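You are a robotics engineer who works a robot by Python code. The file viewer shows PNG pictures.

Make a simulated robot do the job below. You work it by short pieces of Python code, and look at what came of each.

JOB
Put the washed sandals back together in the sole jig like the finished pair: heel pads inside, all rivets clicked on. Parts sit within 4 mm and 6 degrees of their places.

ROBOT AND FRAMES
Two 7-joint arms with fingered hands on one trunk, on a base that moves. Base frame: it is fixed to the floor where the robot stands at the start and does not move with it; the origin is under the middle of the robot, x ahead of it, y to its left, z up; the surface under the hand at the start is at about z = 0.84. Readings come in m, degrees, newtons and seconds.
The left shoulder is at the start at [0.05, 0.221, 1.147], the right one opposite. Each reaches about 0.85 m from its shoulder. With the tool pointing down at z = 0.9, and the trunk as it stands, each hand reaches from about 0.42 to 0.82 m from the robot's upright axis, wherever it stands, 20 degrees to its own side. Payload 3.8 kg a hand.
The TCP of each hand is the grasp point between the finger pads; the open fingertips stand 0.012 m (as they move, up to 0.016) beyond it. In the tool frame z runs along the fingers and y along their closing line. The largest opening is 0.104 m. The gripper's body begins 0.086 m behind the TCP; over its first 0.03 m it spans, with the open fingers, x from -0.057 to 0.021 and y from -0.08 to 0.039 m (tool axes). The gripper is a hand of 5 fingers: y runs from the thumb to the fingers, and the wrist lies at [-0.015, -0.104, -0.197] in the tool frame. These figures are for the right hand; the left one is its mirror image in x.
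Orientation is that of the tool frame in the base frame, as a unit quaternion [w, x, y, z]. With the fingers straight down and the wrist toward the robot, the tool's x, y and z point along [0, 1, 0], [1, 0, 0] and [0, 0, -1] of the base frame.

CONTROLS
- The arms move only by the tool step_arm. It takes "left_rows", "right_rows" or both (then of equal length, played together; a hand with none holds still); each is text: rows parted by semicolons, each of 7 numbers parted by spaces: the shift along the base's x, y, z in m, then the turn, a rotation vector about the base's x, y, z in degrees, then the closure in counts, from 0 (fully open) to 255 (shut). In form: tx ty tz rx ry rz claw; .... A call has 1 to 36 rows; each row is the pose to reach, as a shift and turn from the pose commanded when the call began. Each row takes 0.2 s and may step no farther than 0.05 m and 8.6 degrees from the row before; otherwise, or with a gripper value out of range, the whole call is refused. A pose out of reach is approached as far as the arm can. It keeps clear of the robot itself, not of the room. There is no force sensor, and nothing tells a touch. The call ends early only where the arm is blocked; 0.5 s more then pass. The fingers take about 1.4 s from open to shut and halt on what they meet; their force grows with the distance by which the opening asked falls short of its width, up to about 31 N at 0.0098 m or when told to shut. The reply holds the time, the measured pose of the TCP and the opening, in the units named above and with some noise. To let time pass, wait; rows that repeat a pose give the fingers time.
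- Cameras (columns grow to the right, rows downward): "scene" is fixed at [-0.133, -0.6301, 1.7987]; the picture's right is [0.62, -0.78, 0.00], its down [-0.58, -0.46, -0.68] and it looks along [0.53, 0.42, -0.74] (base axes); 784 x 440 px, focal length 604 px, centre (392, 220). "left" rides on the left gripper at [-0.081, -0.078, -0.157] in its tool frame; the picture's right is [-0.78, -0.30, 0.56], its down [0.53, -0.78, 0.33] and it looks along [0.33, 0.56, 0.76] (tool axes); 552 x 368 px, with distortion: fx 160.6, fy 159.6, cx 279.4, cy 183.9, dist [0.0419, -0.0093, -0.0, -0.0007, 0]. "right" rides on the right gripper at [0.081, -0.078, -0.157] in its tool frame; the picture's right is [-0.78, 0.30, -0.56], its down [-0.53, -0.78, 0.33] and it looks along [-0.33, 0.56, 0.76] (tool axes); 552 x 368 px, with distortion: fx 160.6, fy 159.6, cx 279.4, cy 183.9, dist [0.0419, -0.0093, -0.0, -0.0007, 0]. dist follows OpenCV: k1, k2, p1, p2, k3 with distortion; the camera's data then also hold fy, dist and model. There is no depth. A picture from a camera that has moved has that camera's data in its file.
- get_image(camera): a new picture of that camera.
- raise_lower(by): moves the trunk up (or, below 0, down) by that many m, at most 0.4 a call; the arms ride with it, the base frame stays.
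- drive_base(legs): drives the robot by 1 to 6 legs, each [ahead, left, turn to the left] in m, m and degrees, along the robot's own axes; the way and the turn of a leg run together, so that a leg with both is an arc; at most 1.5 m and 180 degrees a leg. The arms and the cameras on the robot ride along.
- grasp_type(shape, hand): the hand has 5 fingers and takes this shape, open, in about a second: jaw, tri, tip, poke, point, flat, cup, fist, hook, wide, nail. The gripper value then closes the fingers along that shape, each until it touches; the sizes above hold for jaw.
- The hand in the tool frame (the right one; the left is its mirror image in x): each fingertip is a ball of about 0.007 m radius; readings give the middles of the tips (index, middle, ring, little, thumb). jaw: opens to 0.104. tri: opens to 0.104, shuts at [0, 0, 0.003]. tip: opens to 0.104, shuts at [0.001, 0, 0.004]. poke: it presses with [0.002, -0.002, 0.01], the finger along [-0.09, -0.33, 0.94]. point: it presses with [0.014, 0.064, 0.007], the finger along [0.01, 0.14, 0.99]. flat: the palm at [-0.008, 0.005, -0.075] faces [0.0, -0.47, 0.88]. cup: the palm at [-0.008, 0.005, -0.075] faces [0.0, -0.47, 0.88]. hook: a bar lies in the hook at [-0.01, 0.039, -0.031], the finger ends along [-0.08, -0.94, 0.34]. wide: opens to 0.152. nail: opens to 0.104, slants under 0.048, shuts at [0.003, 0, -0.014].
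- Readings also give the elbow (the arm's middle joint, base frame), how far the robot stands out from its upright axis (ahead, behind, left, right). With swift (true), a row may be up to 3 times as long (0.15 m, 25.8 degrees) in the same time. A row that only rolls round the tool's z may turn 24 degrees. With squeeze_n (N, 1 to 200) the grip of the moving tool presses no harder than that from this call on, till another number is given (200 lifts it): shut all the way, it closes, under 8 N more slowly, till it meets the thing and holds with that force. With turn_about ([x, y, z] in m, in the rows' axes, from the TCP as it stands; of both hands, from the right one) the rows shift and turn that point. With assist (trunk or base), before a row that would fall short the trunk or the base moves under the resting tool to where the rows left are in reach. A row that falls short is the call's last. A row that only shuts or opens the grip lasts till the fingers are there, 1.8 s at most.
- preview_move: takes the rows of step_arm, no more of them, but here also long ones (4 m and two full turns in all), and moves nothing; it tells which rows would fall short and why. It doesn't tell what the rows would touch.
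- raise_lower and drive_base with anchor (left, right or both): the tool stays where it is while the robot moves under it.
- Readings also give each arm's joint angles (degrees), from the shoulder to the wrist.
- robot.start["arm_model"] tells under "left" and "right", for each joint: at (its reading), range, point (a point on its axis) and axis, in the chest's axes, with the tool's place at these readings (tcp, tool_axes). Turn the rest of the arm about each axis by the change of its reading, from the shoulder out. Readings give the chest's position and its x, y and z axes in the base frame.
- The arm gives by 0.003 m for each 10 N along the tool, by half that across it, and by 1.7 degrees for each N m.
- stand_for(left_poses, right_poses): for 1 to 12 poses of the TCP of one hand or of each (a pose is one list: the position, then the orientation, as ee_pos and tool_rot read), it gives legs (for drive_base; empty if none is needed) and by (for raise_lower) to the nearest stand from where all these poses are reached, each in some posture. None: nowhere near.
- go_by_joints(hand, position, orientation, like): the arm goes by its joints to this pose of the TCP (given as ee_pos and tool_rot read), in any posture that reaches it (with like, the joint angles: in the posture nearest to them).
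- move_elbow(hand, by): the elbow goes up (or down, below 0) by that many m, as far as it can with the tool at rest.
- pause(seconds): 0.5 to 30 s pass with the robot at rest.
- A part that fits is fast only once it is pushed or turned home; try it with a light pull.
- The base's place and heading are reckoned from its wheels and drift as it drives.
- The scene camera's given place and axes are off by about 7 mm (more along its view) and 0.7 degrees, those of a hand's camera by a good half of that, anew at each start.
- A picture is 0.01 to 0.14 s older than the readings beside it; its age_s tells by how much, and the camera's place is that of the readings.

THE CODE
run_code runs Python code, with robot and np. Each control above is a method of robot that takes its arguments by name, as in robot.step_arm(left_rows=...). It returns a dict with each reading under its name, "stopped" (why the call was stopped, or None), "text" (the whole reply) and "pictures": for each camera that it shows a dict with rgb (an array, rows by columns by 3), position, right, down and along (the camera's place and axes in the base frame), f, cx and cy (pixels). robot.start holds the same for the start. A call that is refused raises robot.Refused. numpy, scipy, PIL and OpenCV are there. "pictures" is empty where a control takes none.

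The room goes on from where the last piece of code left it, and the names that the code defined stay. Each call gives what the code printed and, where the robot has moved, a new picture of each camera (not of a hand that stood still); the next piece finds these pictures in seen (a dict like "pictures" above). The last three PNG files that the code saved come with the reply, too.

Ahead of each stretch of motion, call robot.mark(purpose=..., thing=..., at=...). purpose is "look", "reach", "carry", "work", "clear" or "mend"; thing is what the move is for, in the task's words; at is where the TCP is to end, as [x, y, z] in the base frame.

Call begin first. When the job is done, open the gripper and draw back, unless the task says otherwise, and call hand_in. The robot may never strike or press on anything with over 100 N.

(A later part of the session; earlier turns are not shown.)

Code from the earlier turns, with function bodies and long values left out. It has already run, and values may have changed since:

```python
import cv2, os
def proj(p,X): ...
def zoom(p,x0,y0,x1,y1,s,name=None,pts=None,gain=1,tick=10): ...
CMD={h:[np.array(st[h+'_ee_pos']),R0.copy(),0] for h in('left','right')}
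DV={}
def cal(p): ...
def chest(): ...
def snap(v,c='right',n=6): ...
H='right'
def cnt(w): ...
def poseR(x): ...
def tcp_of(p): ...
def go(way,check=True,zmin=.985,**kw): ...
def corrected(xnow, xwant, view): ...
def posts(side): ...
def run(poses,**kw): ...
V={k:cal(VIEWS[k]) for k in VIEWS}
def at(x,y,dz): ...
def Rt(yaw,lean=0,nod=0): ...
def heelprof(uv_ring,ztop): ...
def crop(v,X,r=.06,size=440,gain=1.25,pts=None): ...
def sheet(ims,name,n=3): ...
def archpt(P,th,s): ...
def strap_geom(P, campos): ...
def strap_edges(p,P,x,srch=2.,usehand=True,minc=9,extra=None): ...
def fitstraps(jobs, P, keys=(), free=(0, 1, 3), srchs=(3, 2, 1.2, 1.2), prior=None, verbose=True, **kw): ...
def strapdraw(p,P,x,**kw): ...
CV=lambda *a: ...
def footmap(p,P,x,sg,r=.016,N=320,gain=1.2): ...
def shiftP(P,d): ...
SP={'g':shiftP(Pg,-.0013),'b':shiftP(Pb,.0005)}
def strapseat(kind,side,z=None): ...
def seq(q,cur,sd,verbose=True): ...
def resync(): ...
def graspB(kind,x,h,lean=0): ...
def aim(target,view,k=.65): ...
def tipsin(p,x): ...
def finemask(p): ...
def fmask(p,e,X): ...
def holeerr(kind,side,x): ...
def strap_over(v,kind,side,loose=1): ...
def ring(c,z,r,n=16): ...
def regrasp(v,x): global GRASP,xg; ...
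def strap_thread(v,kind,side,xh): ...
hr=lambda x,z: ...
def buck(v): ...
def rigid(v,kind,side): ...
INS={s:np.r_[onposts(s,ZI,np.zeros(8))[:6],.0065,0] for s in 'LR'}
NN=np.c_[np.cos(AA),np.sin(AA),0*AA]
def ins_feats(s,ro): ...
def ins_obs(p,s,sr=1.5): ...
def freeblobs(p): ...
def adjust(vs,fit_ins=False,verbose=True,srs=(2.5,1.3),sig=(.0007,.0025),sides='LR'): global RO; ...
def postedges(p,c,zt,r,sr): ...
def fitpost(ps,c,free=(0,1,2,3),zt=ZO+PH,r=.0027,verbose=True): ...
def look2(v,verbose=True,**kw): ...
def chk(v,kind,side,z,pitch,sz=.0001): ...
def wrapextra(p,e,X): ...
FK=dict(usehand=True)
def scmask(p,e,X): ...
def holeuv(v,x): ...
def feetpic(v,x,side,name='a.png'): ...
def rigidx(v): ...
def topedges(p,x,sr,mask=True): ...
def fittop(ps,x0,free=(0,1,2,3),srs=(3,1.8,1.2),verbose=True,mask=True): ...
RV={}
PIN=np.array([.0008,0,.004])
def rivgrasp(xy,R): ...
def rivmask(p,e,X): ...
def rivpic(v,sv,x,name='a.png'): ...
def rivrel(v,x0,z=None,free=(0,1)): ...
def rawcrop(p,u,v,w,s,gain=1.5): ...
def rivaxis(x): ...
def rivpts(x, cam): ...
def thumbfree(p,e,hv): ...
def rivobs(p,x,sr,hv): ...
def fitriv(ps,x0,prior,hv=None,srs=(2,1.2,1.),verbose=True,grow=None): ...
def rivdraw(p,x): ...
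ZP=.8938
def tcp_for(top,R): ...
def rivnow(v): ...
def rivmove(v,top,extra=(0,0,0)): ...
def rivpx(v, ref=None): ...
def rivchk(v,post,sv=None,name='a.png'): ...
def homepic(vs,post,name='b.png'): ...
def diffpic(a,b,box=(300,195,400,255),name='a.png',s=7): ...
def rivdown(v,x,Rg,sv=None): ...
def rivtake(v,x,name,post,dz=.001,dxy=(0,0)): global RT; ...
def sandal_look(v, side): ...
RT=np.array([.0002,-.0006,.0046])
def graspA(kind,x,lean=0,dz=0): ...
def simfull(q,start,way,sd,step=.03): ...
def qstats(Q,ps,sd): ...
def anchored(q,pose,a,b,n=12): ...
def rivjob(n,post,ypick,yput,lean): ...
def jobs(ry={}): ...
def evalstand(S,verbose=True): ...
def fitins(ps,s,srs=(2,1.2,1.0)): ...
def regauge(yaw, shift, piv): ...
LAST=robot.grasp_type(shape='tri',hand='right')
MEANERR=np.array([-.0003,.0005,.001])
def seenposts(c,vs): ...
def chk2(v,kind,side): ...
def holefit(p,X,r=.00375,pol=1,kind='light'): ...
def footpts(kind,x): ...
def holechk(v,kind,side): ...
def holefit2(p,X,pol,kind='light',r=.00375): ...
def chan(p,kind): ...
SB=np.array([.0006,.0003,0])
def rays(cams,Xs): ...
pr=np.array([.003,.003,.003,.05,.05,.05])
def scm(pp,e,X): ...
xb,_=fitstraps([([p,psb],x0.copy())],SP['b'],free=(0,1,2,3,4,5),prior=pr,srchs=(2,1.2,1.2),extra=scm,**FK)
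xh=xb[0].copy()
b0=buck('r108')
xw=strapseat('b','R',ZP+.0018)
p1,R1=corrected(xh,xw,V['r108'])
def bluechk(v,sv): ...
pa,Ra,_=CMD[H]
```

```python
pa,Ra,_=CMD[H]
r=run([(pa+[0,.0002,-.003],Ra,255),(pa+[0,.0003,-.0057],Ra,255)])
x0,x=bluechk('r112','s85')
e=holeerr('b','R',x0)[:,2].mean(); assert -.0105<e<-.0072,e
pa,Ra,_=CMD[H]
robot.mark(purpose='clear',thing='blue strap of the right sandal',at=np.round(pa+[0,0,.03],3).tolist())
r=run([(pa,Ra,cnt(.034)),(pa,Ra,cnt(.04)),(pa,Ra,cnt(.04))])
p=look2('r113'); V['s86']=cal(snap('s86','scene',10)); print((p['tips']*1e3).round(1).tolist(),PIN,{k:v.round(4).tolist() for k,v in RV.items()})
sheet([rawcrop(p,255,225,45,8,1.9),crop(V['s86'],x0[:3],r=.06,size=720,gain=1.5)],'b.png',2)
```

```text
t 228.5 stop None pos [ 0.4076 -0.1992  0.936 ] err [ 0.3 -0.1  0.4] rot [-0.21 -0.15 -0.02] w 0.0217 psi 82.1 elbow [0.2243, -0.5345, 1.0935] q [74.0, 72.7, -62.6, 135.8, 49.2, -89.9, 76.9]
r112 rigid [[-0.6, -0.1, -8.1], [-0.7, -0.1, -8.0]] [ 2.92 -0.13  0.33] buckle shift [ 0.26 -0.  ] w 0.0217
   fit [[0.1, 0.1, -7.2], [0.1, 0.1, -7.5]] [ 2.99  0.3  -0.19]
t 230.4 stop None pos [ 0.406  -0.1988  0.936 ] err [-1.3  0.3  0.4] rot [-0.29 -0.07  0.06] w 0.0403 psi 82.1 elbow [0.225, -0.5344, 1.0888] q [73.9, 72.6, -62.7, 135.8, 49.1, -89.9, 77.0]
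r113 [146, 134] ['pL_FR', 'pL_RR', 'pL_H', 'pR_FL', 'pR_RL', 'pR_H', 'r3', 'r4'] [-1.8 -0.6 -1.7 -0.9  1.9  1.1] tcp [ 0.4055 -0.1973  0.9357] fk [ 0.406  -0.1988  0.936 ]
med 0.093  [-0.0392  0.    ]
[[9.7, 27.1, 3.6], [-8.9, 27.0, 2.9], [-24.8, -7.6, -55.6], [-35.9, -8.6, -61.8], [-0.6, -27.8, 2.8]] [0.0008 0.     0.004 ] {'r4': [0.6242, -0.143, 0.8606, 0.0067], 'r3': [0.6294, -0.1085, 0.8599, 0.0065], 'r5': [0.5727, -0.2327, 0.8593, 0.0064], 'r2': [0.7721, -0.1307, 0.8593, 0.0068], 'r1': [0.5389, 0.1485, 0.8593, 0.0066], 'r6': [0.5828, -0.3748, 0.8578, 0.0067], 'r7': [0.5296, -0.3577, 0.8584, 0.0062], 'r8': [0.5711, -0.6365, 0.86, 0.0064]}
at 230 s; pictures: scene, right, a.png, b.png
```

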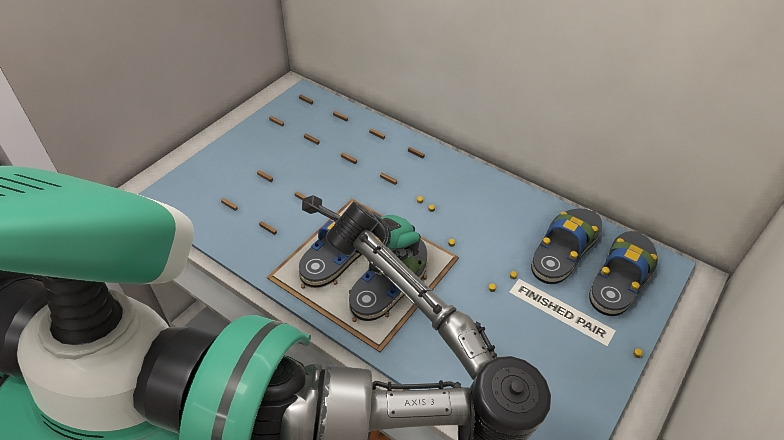

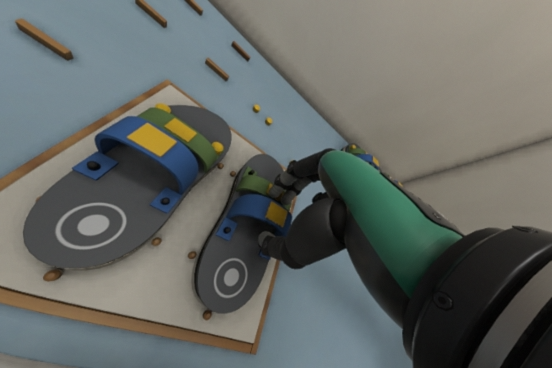

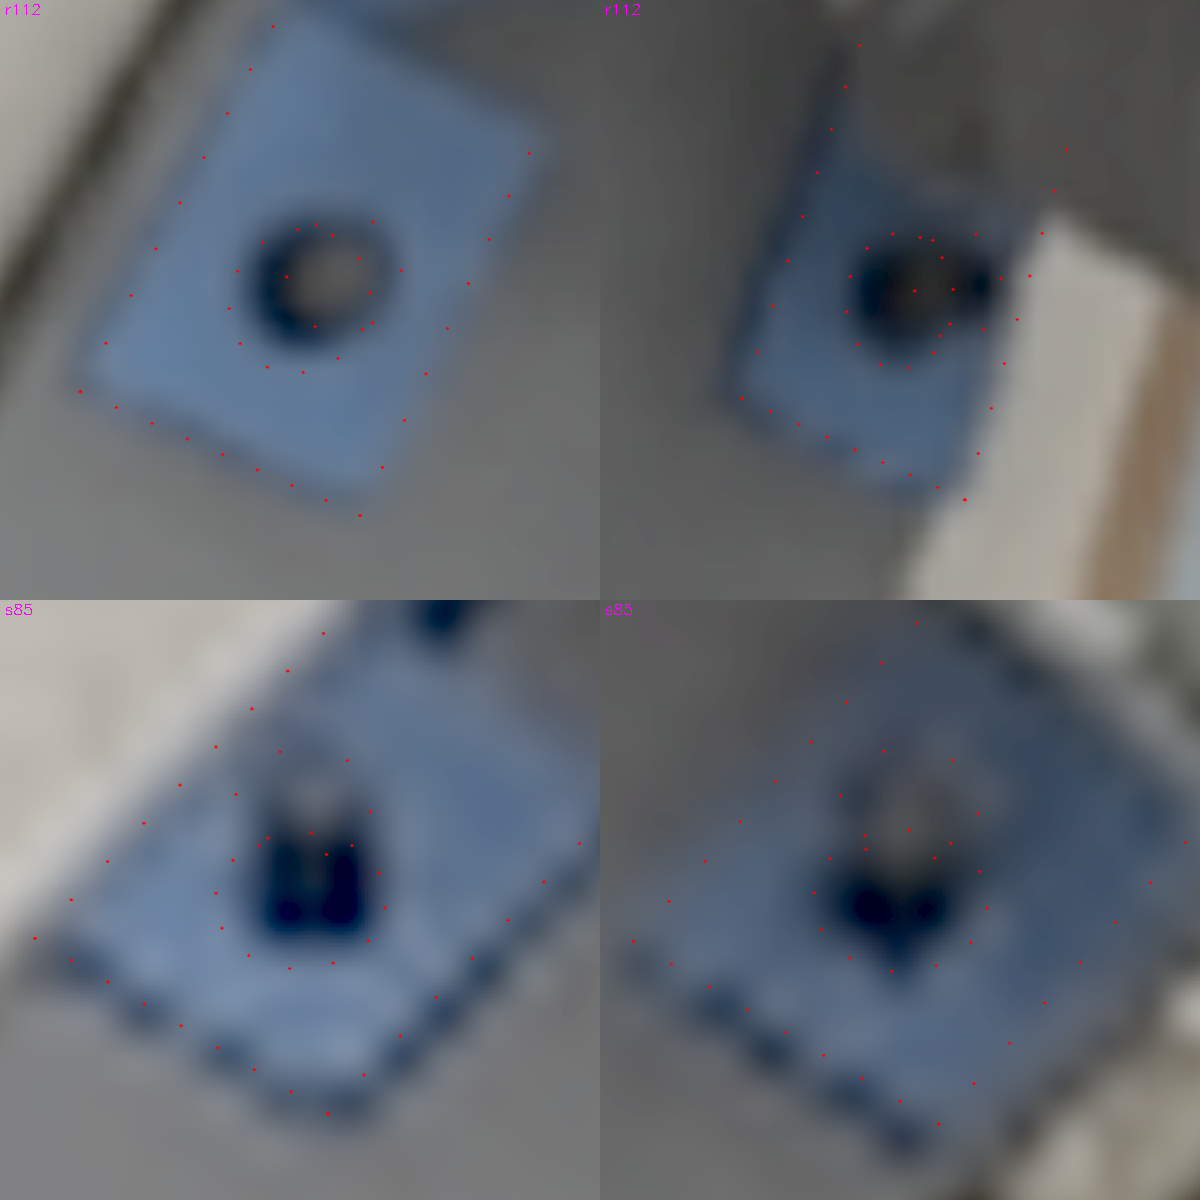

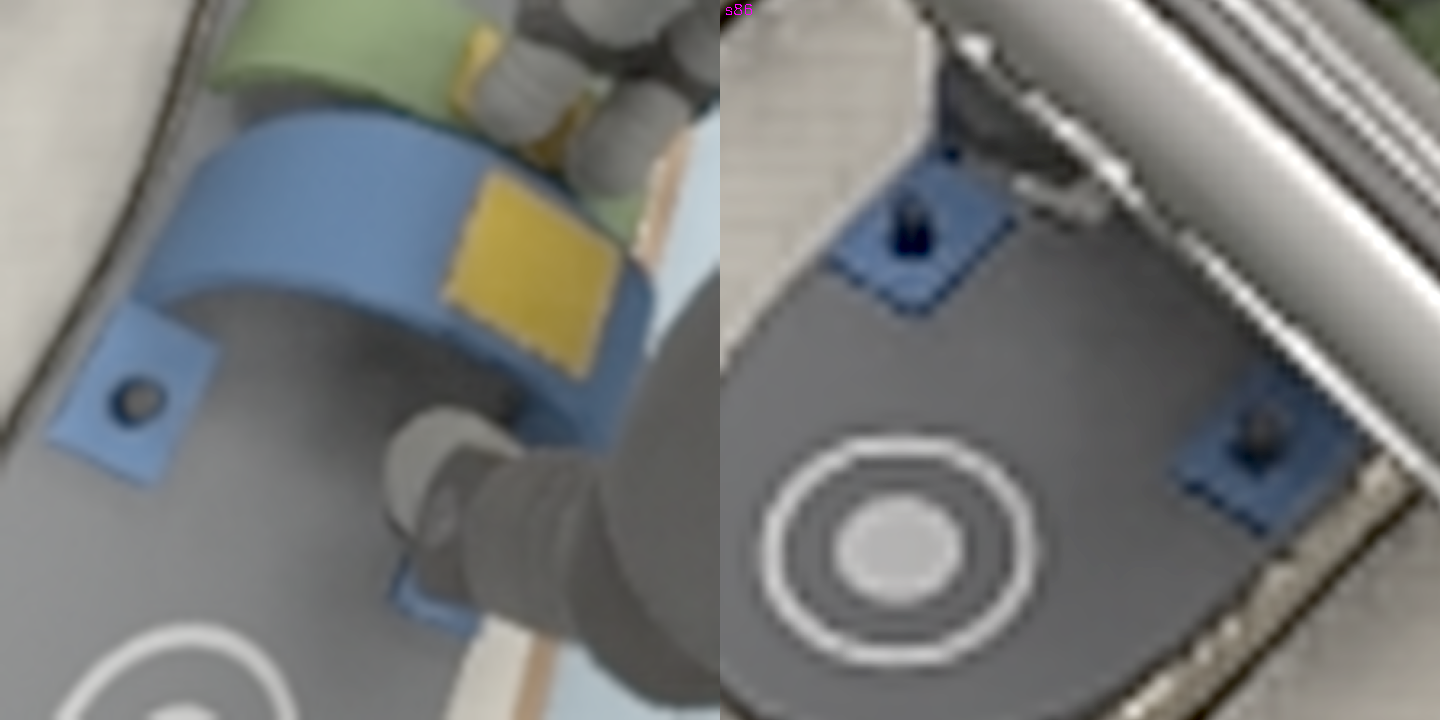

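```python
Rg=Rt(68,10); pg=rivgrasp(RV['r5'],Rg); pa,Ra,ga=CMD[H]
robot.mark(purpose='reach',thing='rivet',at=np.round(pg,3).tolist())
way=[(pa+[0,0,.022],Ra,ga,.018),(pa+[.08,-.015,.028],Rt(35,5),ga),(pg+[0,0,.062],Rg,ga)]
Q,ps=simfull(LAST['right_joint angles'],(pa,Ra),way,chest()); print(qstats(Q,ps,chest()))
r=go(way)
LAST=robot.grasp_type(shape='tip',hand='right'); CMD[H][2]=0
r=go([(pg+[0,0,.02]-MEANERR,Rg,cnt(.025))],vmax=.009)
p=look2('r114'); x=rivrel('r114',RV['r5'])
V['s87']=cal(snap('s87','scene',10))
sheet([crop(p,x[:3],r=.035,size=720,gain=1.4,pts=proj(p,x[:3]+NN[::2]*.007)),cv2.resize(zoom(V['s87'],280,190,440,330,5,None,gain=1.3),(720,720))],'a.png',2)
```

```text
{'m': np.float64(8.567225375128459), 'j': np.int64(4), 'ez': np.float64(1.0749441030223912), 'ew': np.float64(0.16942496276298058), 'ww': np.float64(0.3603926673739668), 'dmax': np.float64(0.553706797371465), 'dmin': np.float64(0.29167179051930603), 'q': array([ 78.,  55., -57.,  66., 104., -77., -40.])}
t 233.4 stop None pos [ 0.5753 -0.2299  0.9254] err [1.2 3.3 0.1] rot [ 0.05 -0.08  0.23] w 0.0403 psi 69.9 elbow [0.2762, -0.4627, 1.0756] q [77.9, 54.7, -56.1, 64.9, 103.3, -76.9, -39.9]
t 236.1 stop None pos [ 0.5746 -0.2341  0.883 ] err [ 0.2 -0.4  0.7] rot [ 0.03 -0.07  0.01] w 0.0279 psi 71.3 elbow [0.2746, -0.4633, 1.0583] q [73.3, 54.2, -55.8, 63.9, 103.2, -73.2, -42.9]
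r114 [101, 20] ['pL_T', 'pL_FR', 'pR_T', 'pR_FR', 'r3'] [-0.5  0.2 -0.2 -3.2  3.9  0.1] tcp [ 0.5742 -0.2335  0.8831] fk [ 0.5746 -0.2341  0.883 ]
med 0.168  [-0.0392  0.    ]
top [ 0.5731 -0.2331  0.8596  0.007 ] [28] med 0.18
rivet top in tool [-2.8 -0.1 23.3] px [266.35 219.04] tips [[0.8, 19.4, 5.1], [0.4, -23.1, 2.8]] tcp z 0.8831
at 236 s; pictures: scene, right, a.png
```

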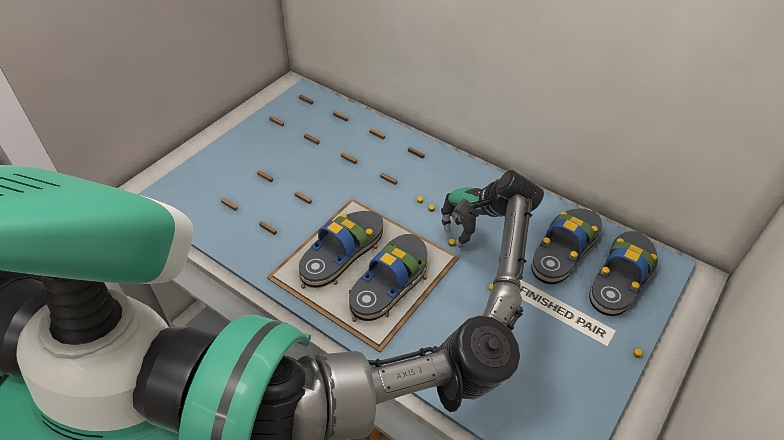

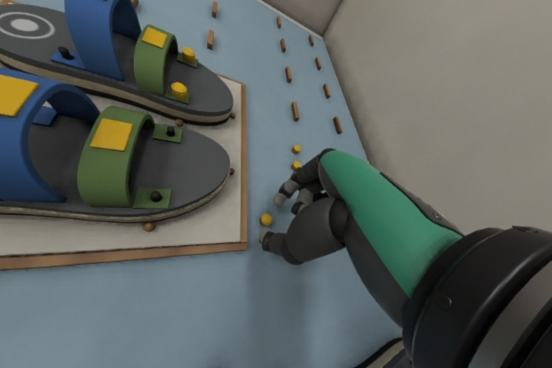

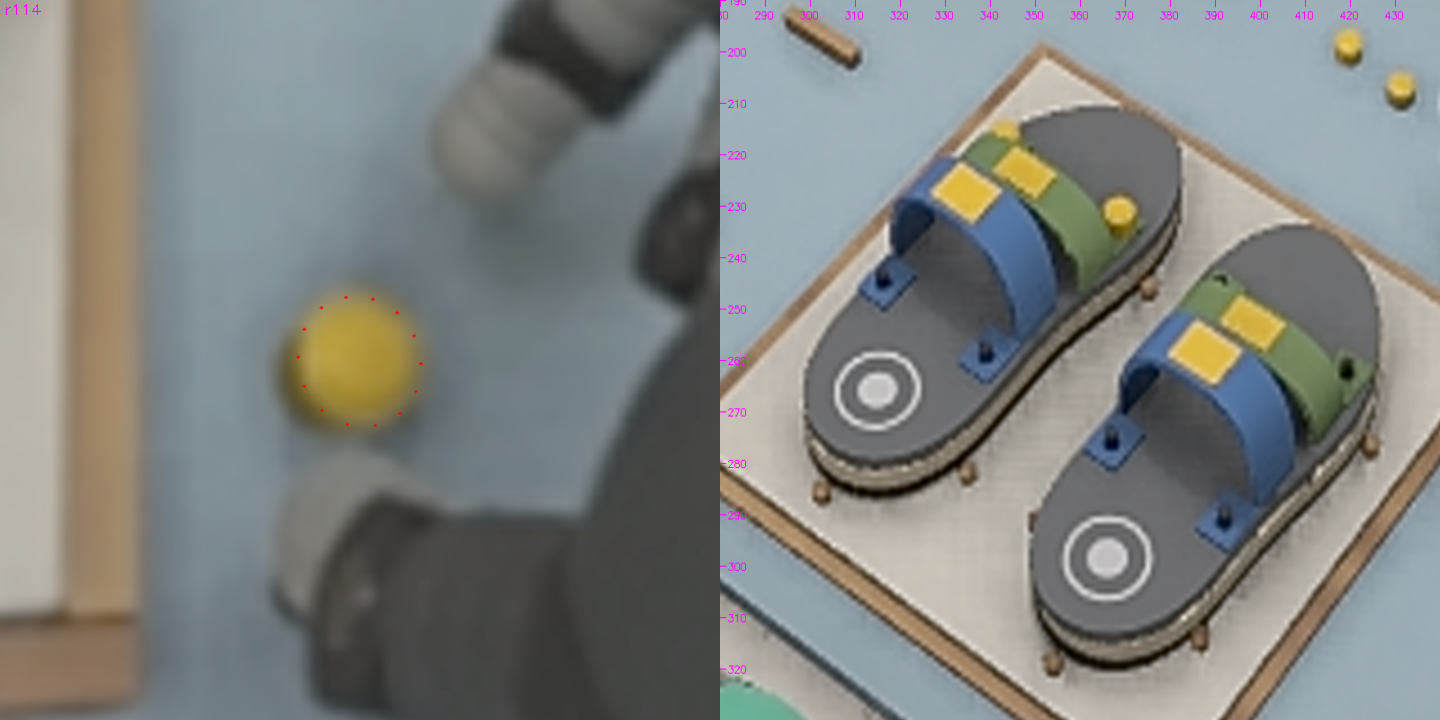

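```python
x,rel=rivdown('r114',x,Rg); p=V['r114d']
sheet([rawcrop(V[k],272,216,20,16,1.2) for k in('r114d',)],'a.png',1)
```

```text
t 237.2 stop None pos [ 0.5751 -0.2339  0.8637] err [0.4 0.1 2.1] rot [ 0.01 -0.18  0.01] w 0.024 psi 71.8 elbow [0.2744, -0.4629, 1.0529] q [71.4, 53.5, -55.7, 62.8, 103.1, -71.7, -44.5]
top [ 0.5729 -0.2331  0.8596  0.007 ] [28] med 0.27
rivet top in tool [ 1.3 -0.1  4.3] px [271.96 214.49] tips [[0.3, 20.6, 3.8], [0.1, -19.7, 2.8]] tcp z 0.8636
at 237 s; pictures: scene, right, a.png
```

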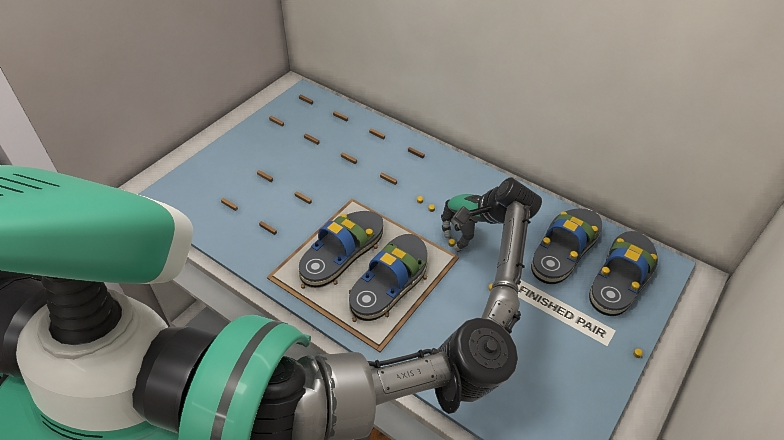

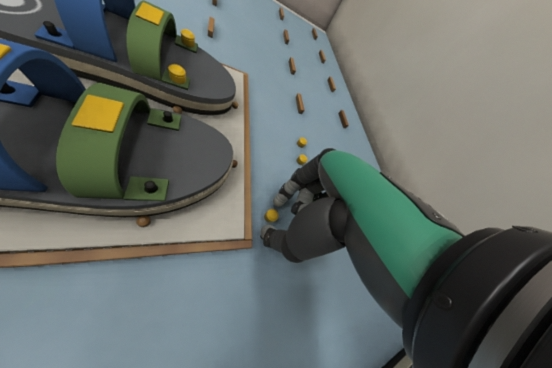

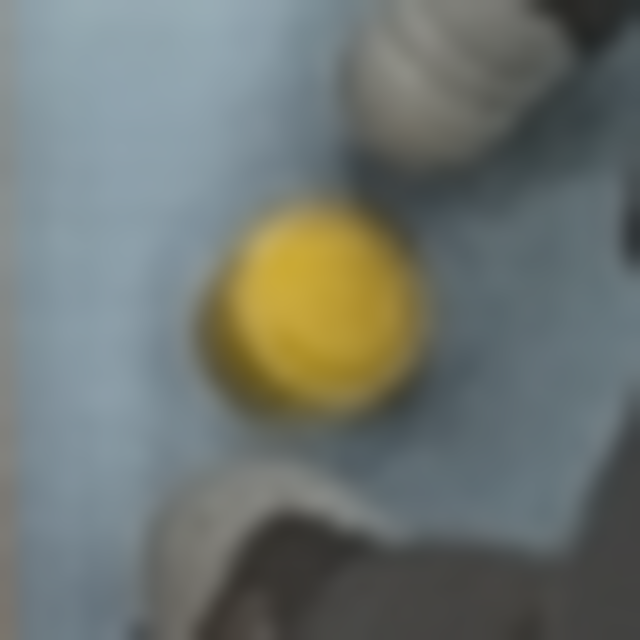

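```python
post=posts('R')[1]
x=rivtake('r115',x,'r5',post,dz=0.0,dxy=(-.0007,.0003)); print(RT*1e3,LAST['right_grip_width'])
for v in('r114','r114d'):
    if v=='r114d': DV.pop(v,None); adjust([v],srs=(3,1.5,1.2))
    for c in posts('R')[:2]: fitpost([V[v]],c,free=(0,1),zt=ZP,r=.003)
print(fitins([V['s87']],'R')[0][:4]-INS['R'][:4])
```

```text
t 238.1 stop None pos [ 0.5746 -0.2317  0.8625] err [0.6 2.  0.9] rot [ 0.1  -0.32 -0.01] w 0.0181 psi 71.9 elbow [0.2705, -0.4624, 1.0512] q [71.2, 53.7, -55.6, 63.4, 103.1, -71.4, -44.2]
t 238.8 stop None pos [ 0.5738 -0.2334  0.8643] err [-0.2  0.3  2.7] rot [-0.01 -0.3   0.  ] w 0.004 psi 71.9 elbow [0.2703, -0.4629, 1.0551] q [71.3, 53.7, -55.7, 63.4, 103.0, -71.6, -44.1]
top [ 0.5713 -0.2327  0.8596  0.007 ] [21] med 0.09
rivet top in tool [ 0.6 -1.2  4.3] px [272.15 215.69] tips [[0.8, 12.8, 5.1], [-0.3, -14.9, 3.8]] tcp z 0.8638
t 239.7 stop None pos [ 0.5754 -0.2329  0.8776] err [ 1.4  0.8 -0. ] rot [ 0.01 -0.18  0.01] w 0.0071 psi 71.3 elbow [0.2718, -0.4624, 1.0556] q [72.2, 54.1, -55.2, 64.1, 102.8, -72.8, -43.1]
top [ 0.5724 -0.2325  0.8721  0.007 ] [18] med 0.14
rivet top in tool [-0.  -0.6  4.2] px [272.79 215.5 ] tips [[0.6, 11.9, 3.9], [-0.5, -12.5, 3.1]] tcp z 0.8763
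rivet top [ 0.5722 -0.2326  0.8721] lean [-7.9  3.6] n [20] mean 0.02 med 0.08 sd [0.2 0.3 0.1 3.3 6. ]
[-0.03954469 -0.62573869  4.22321913] 0.0071
post [ 0.465  -0.1603  0.8938  0.003 ] d [ 0.3 -0.1] [13] med 0.13
post [ 0.4685 -0.227   0.8938  0.003 ] d [0.2 0. ] [14] med 0.09
r114d [44, 21] ['pL_T', 'pR_T', 'pR_FR', 'r3'] [-0.7 -1.1 -1.1 -2.8  4.  -0.7] tcp [ 0.5743 -0.2337  0.8648] fk [ 0.5751 -0.2339  0.8637]
med 0.128  [-0.0392  0.    ]
post [ 0.4648 -0.1597  0.8938  0.003 ] d [0.1 0.4] [15] med 0.07
post [ 0.4684 -0.2269  0.8938  0.003 ] d [0.  0.1] [14] med 0.06
[ 0.0005707   0.00037718  0.         -0.00335512]
at 240 s; pictures: scene, right, a.png
```

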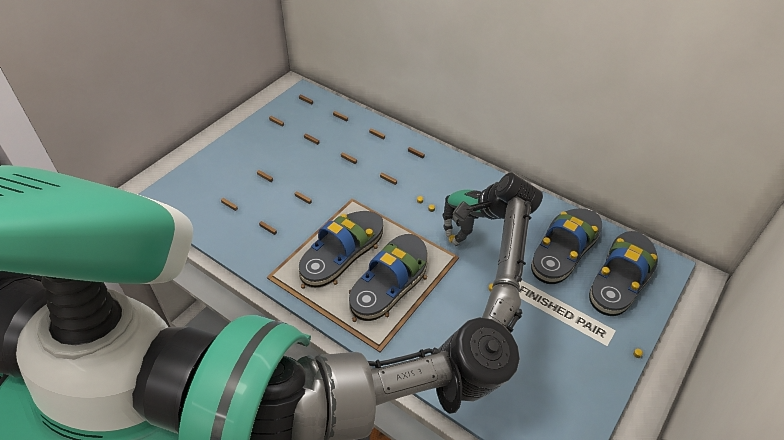

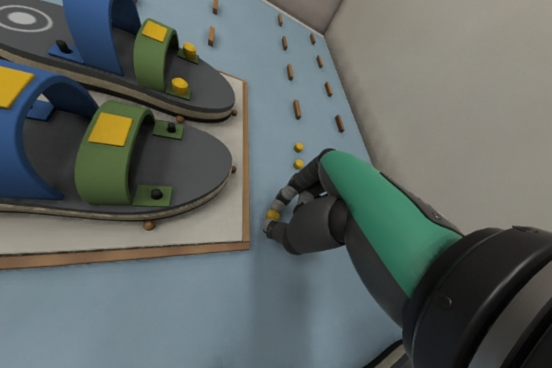

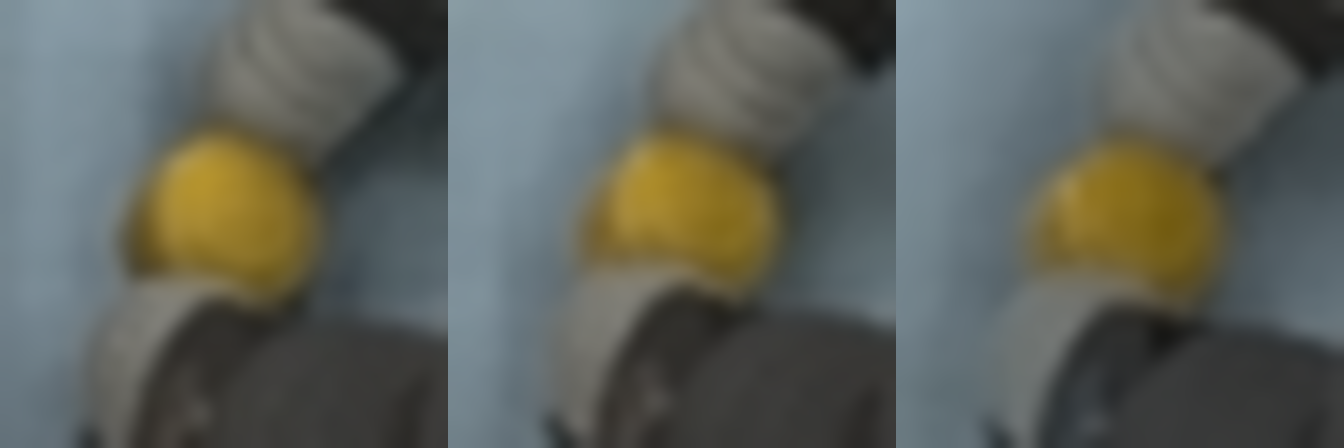

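```python
post=posts('R')[1][:2]+[.0001,0]; Rp=Rt(84,10)
def rivcarry(post,Rp,via,gap=.004,err=(0,.0005,.0005)):
    pw=tcp_for([*post[:2],ZP+.009+gap],Rp)-err; pa,Ra,_=CMD[H]
    way=[(w[0](pa,pw),w[1] if w[1] is not None else Ra,255,w[2]) for w in via]+[(pw,Rp,255,.008)]
    Q,ps=simfull(LAST['right_joint angles'],(pa,Ra),way,chest()); st=qstats(Q,ps,chest()); print(st); assert st['m']>1 and st['ew']>.09 and st['ez']>.99
    return go(way)
r=rivcarry(post,Rp,[(lambda a,w:np.r_[a[0]-.01,a[1],.915],None,.025),(lambda a,w:w+[.012,0,.008],Rp,.03)])
X=rivchk('r116',post,'s88')
```

```text
{'m': np.float64(36.76229695103892), 'j': np.int64(6), 'ez': np.float64(1.0608060481615464), 'ew': np.float64(0.20184846408495927), 'ww': np.float64(0.35994119881808245), 'dmax': np.float64(0.5525305710014969), 'dmin': np.float64(0.4811233298337877), 'q': array([ 67.,  67., -53.,  90., 111., -76., -44.])}
t 241.6 stop None pos [ 0.4696 -0.2264  0.9108] err [0.4 0.6 0.3] rot [ 0.05 -0.24  0.13] w 0.0078 psi 77.2 elbow [0.2333, -0.5171, 1.0738] q [67.7, 67.6, -54.0, 90.2, 110.9, -75.8, -44.0]
r116 rigid top - post [-0.3 -0.6 11.6] px [271.27 214.35 114.63] w 0.0078 tips [[0.7, 10.5, 4.0], [-0.5, -14.1, 3.4]]
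at 242 s; pictures: scene, right, a.png
```

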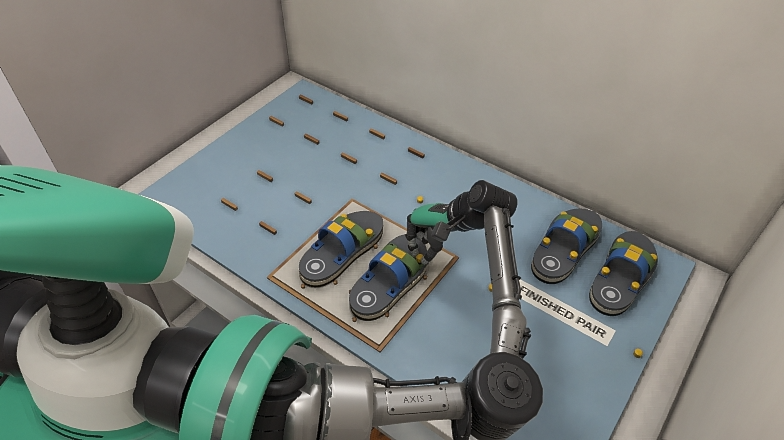

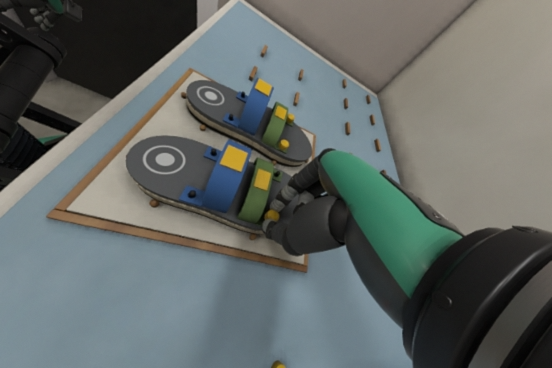

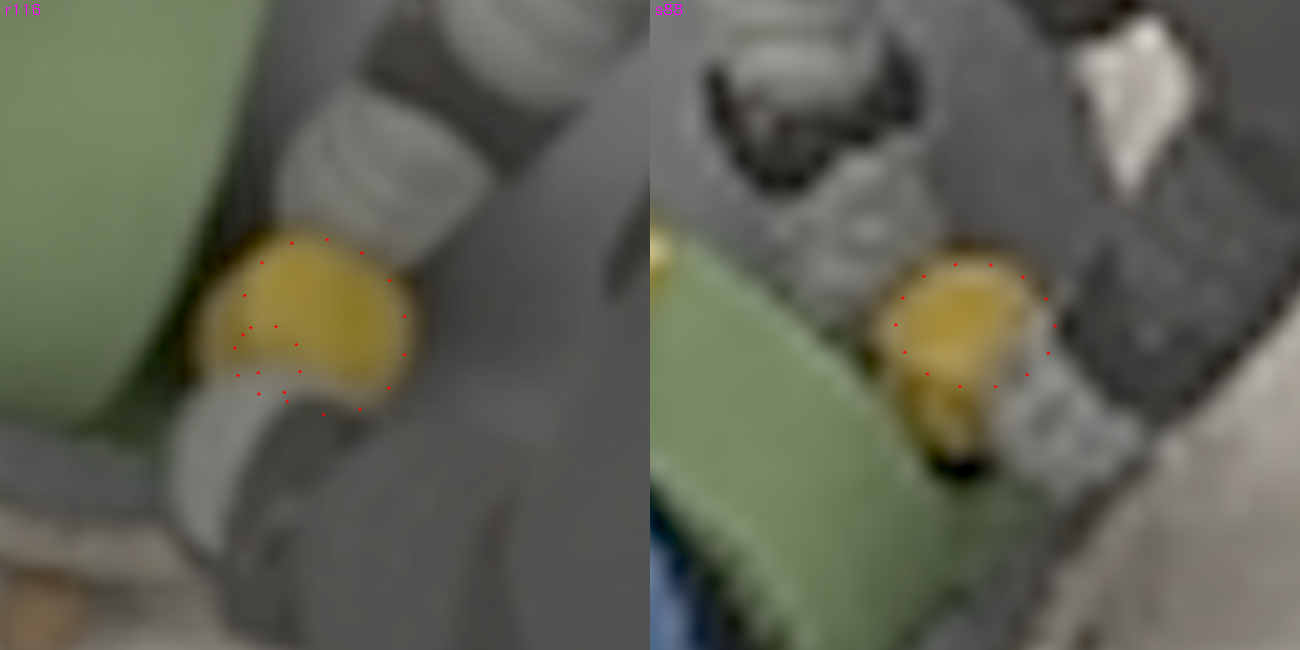

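```python
def unb(sv): q=dict(V[sv]); q['position']=q['position']-SB; return q
x1=rivrel('r116',X,X[2]); print(((x1[:3]-X)*1e3).round(1))
x2=fittop([unb('s88')],np.r_[X,.007],free=(0,1),mask=False); print(((x2[:3]-X)*1e3).round(1))
for v in('r79b','r81','r82','r90','r91','r115u','r116'):
    try: print(v,rivpx(v))
    except Exception as e: print(v,e)
sheet([rawcrop(V[k],272,216,14,16,1.2) for k in('r115u','r116','r90')],'a.png',3)
```

```text
top [ 0.4679 -0.2276  0.9071  0.007 ] [18] med 0.29
rivet top in tool [ 0.2 -0.6  4.3] px [272.58 215.39] tips [[0.7, 10.5, 4.0], [-0.5, -14.1, 3.4]] tcp z 0.9113
[-0.3  0.   0. ]
top [ 0.4672 -0.2275  0.9071  0.007 ] [24] med 0.18
[-1.   0.2  0. ]
r79b [272.72 215.02  78.11]
r81 [270.86 215.16 105.68]
r82 [270.84 215.02 111.9 ]
r90 [271.2  213.88 122.02]
r91 [271.62 214.04 118.62]
r115u [272.7  214.43  80.56]
r116 [271.27 214.35 114.63]
at 242 s; pictures: a.png
```

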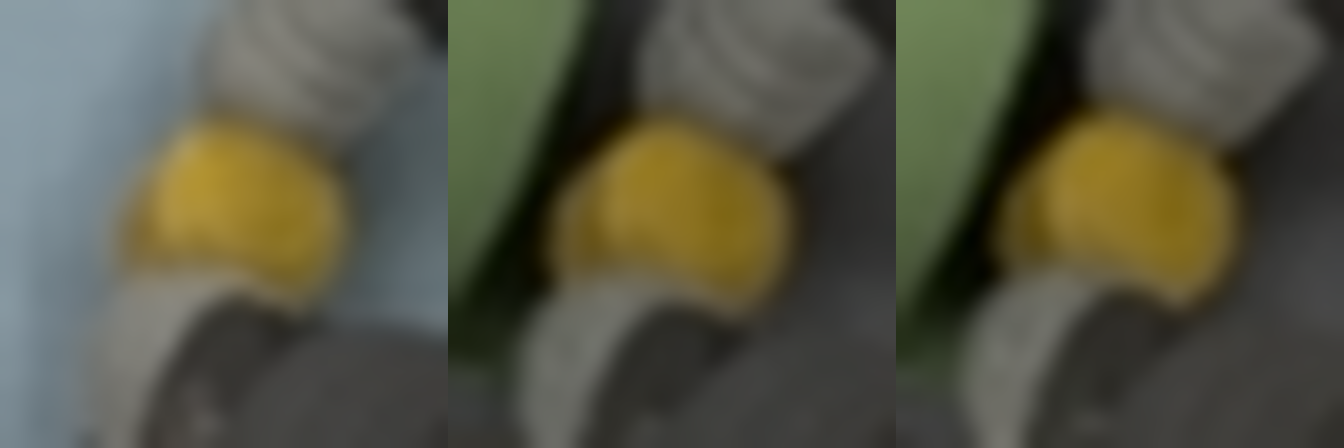

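```python
robot.mark(purpose='work',thing='rivet',at=[*np.round(post,3),.899])
pa,Ra,_=CMD[H]; d=np.array([.0007,.0005,0])
r=run([(pa+d+[0,0,-.003],Ra,255),(pa+d+[0,0,-.0075],Ra,255)])
X=rivchk('r117',post,'s89'); x1=rivrel('r117',X,X[2]); x2=fittop([unb('s89')],np.r_[X,.007],free=(0,1),mask=False); print(((x1[:3]-X)*1e3).round(1),((x2[:3]-X)*1e3).round(1))
```

```text
t 242.3 stop None pos [ 0.4704 -0.2258  0.9024] err [ 0.5  0.7 -0.6] rot [ 0.05 -0.24  0.13] w 0.008 psi 77.5 elbow [0.2372, -0.5198, 1.0677] q [66.9, 67.4, -54.2, 90.0, 110.6, -74.9, -44.5]
r117 rigid top - post [-0.1  0.2  4. ] px [271.67 214.75 113.01] w 0.008 tips [[0.7, 10.5, 4.0], [-0.5, -14.1, 3.4]]
top [ 0.4684 -0.227   0.8995  0.007 ] [18] med 0.26
rivet top in tool [-0.2 -0.8  4.2] px [272.84 215.67] tips [[0.7, 10.5, 4.0], [-0.5, -14.1, 3.4]] tcp z 0.9036
top [ 0.468  -0.2278  0.8995  0.007 ] [19] med 0.2
[ 0.1 -0.2  0. ] [-0.3 -1.   0. ]
at 242 s; pictures: scene, right, a.png
```

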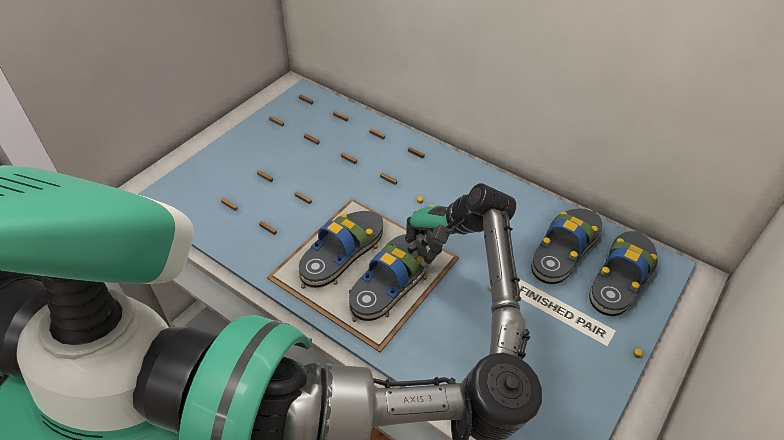

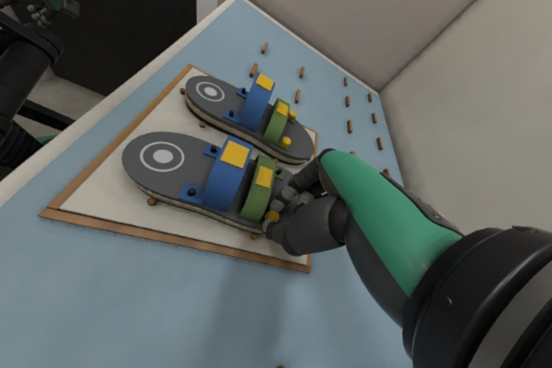

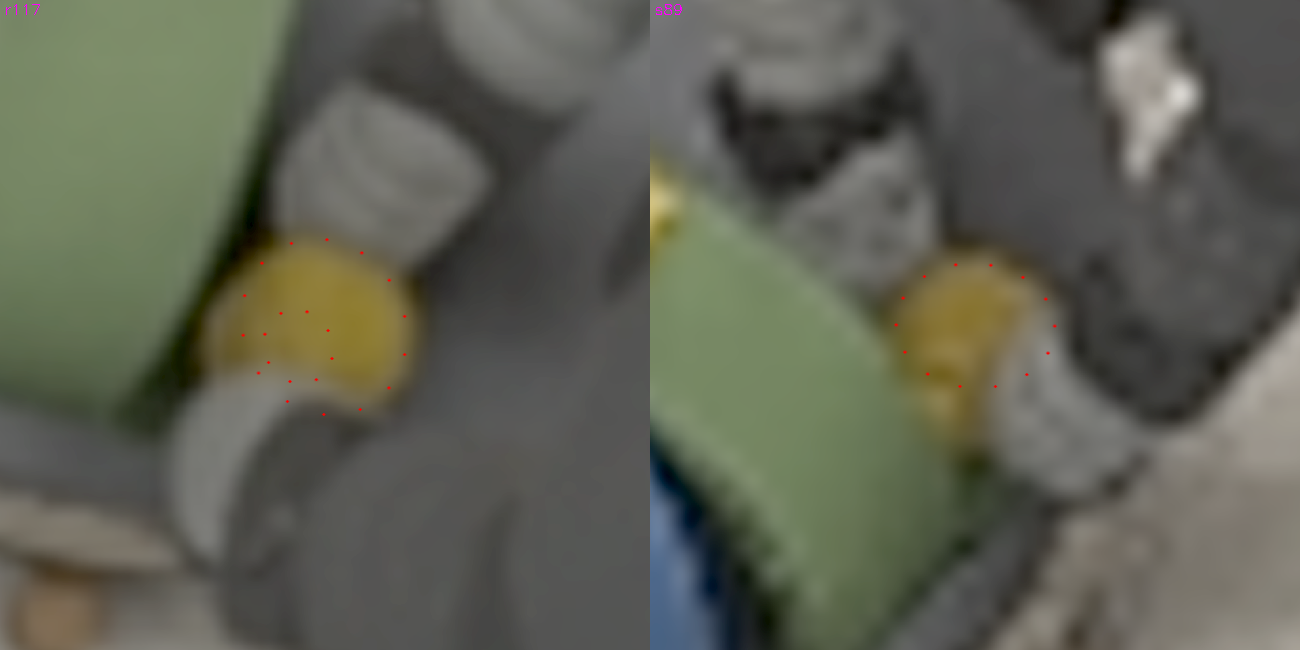

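```python
pa,Ra,_=CMD[H]
r=run([(pa+[0,0,-.003],Ra,255),(pa+[0,0,-.006],Ra,255),(pa+[0,0,-.009],Ra,255)],squeeze_n=15)
X=rivchk('r118',post,'s90'); homepic(['r117','r118','s89','s90'],post)
for v in('r84','r85','r92'):
    if v in V: print(v,(tcp_of(V[v])[0]).round(4),rivpx(v))
print(tcp_of(V['r118'])[0].round(4))
```

```text
t 243.5 stop None pos [ 0.4698 -0.2249  0.8971] err [-0.1  1.6  3.1] rot [ 0.04 -0.24  0.01] w 0.0066 psi 77.6 elbow [0.2346, -0.5179, 1.0687] q [66.3, 67.1, -54.2, 89.6, 110.6, -74.7, -44.9]
r118 rigid top - post [ 0.1 -0.2 -1.6] px [273.   214.1  108.61] w 0.0066 tips [[0.7, 8.4, 4.2], [0.2, -12.6, 2.8]]
r84 [ 0.4615 -0.0373  0.8982] [272.07 213.79 105.65]
r85 [ 0.4625 -0.0381  0.9007] [271.17 214.85 114.88]
r92 [ 0.4631 -0.1038  0.8981] [272.66 213.24 116.6 ]
[ 0.4693 -0.2267  0.8981]
at 243 s; pictures: scene, right, a.png, b.png
```

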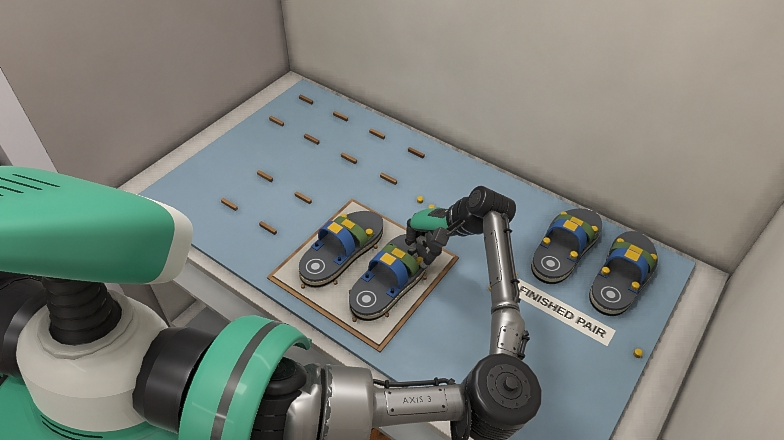

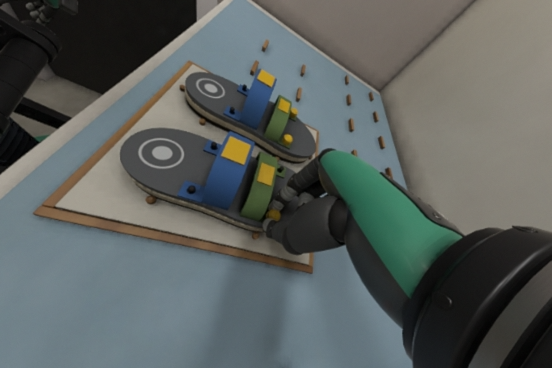

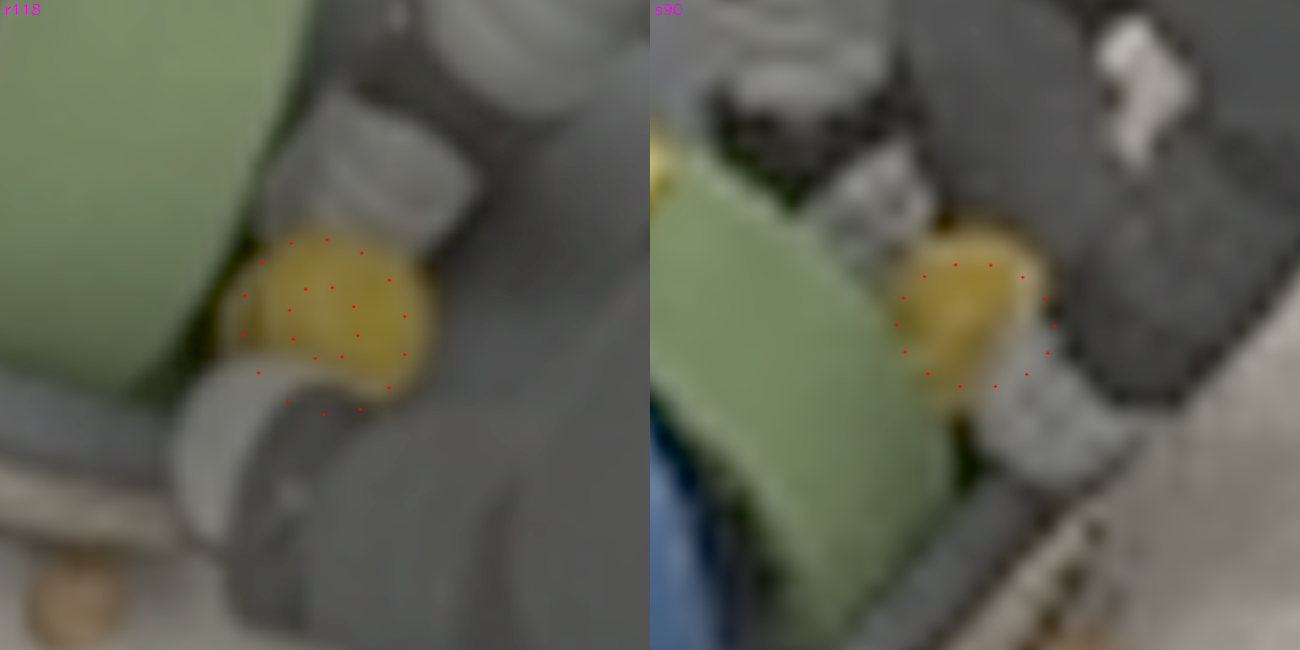

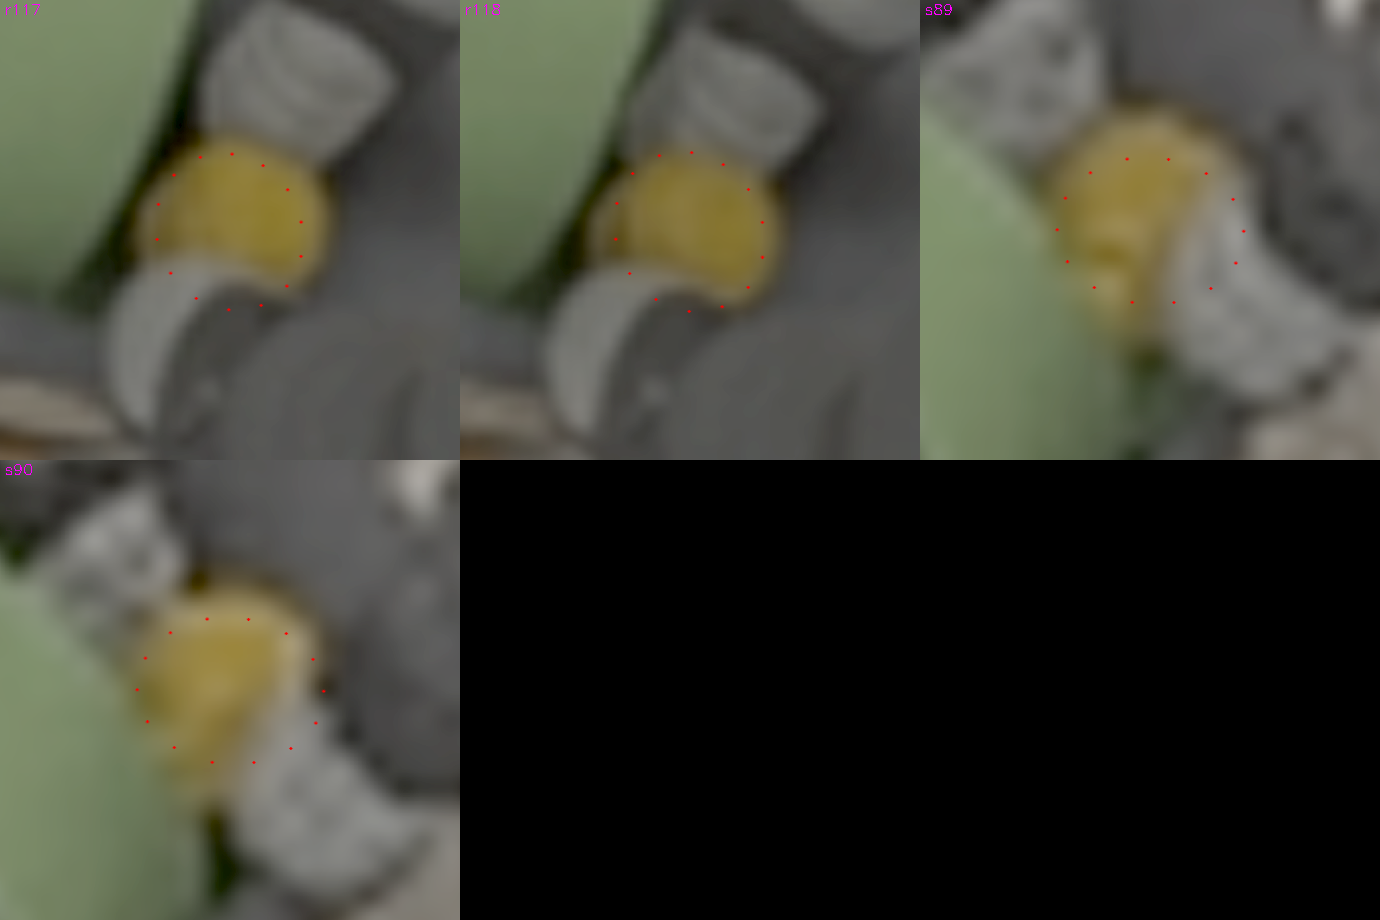

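```python
pa,Ra,_=CMD[H]
r=run([(pa+[0,0,.0045],Ra,255),(pa+[0,0,.009],Ra,255)],squeeze_n=4)
X=rivchk('r119',post,'s91',name='b.png'); diffpic('s89','s91',box=(345,225,445,325),s=7)
```

```text
t 244.4 stop None pos [ 0.4685 -0.2256  0.9014] err [-1.4  0.9 -1.6] rot [-0.06 -0.12  0.14] w 0.0067 psi 77.4 elbow [0.2351, -0.5195, 1.0715] q [66.7, 67.2, -54.0, 89.9, 110.5, -75.3, -44.4]
r119 rigid top - post [-0.  -1.2  1.6] px [273.01 213.73 113.93] w 0.0067 tips [[0.9, 12.0, 4.0], [-0.5, -12.9, 4.6]]
at 244 s; pictures: scene, right, b.png, a.png
```

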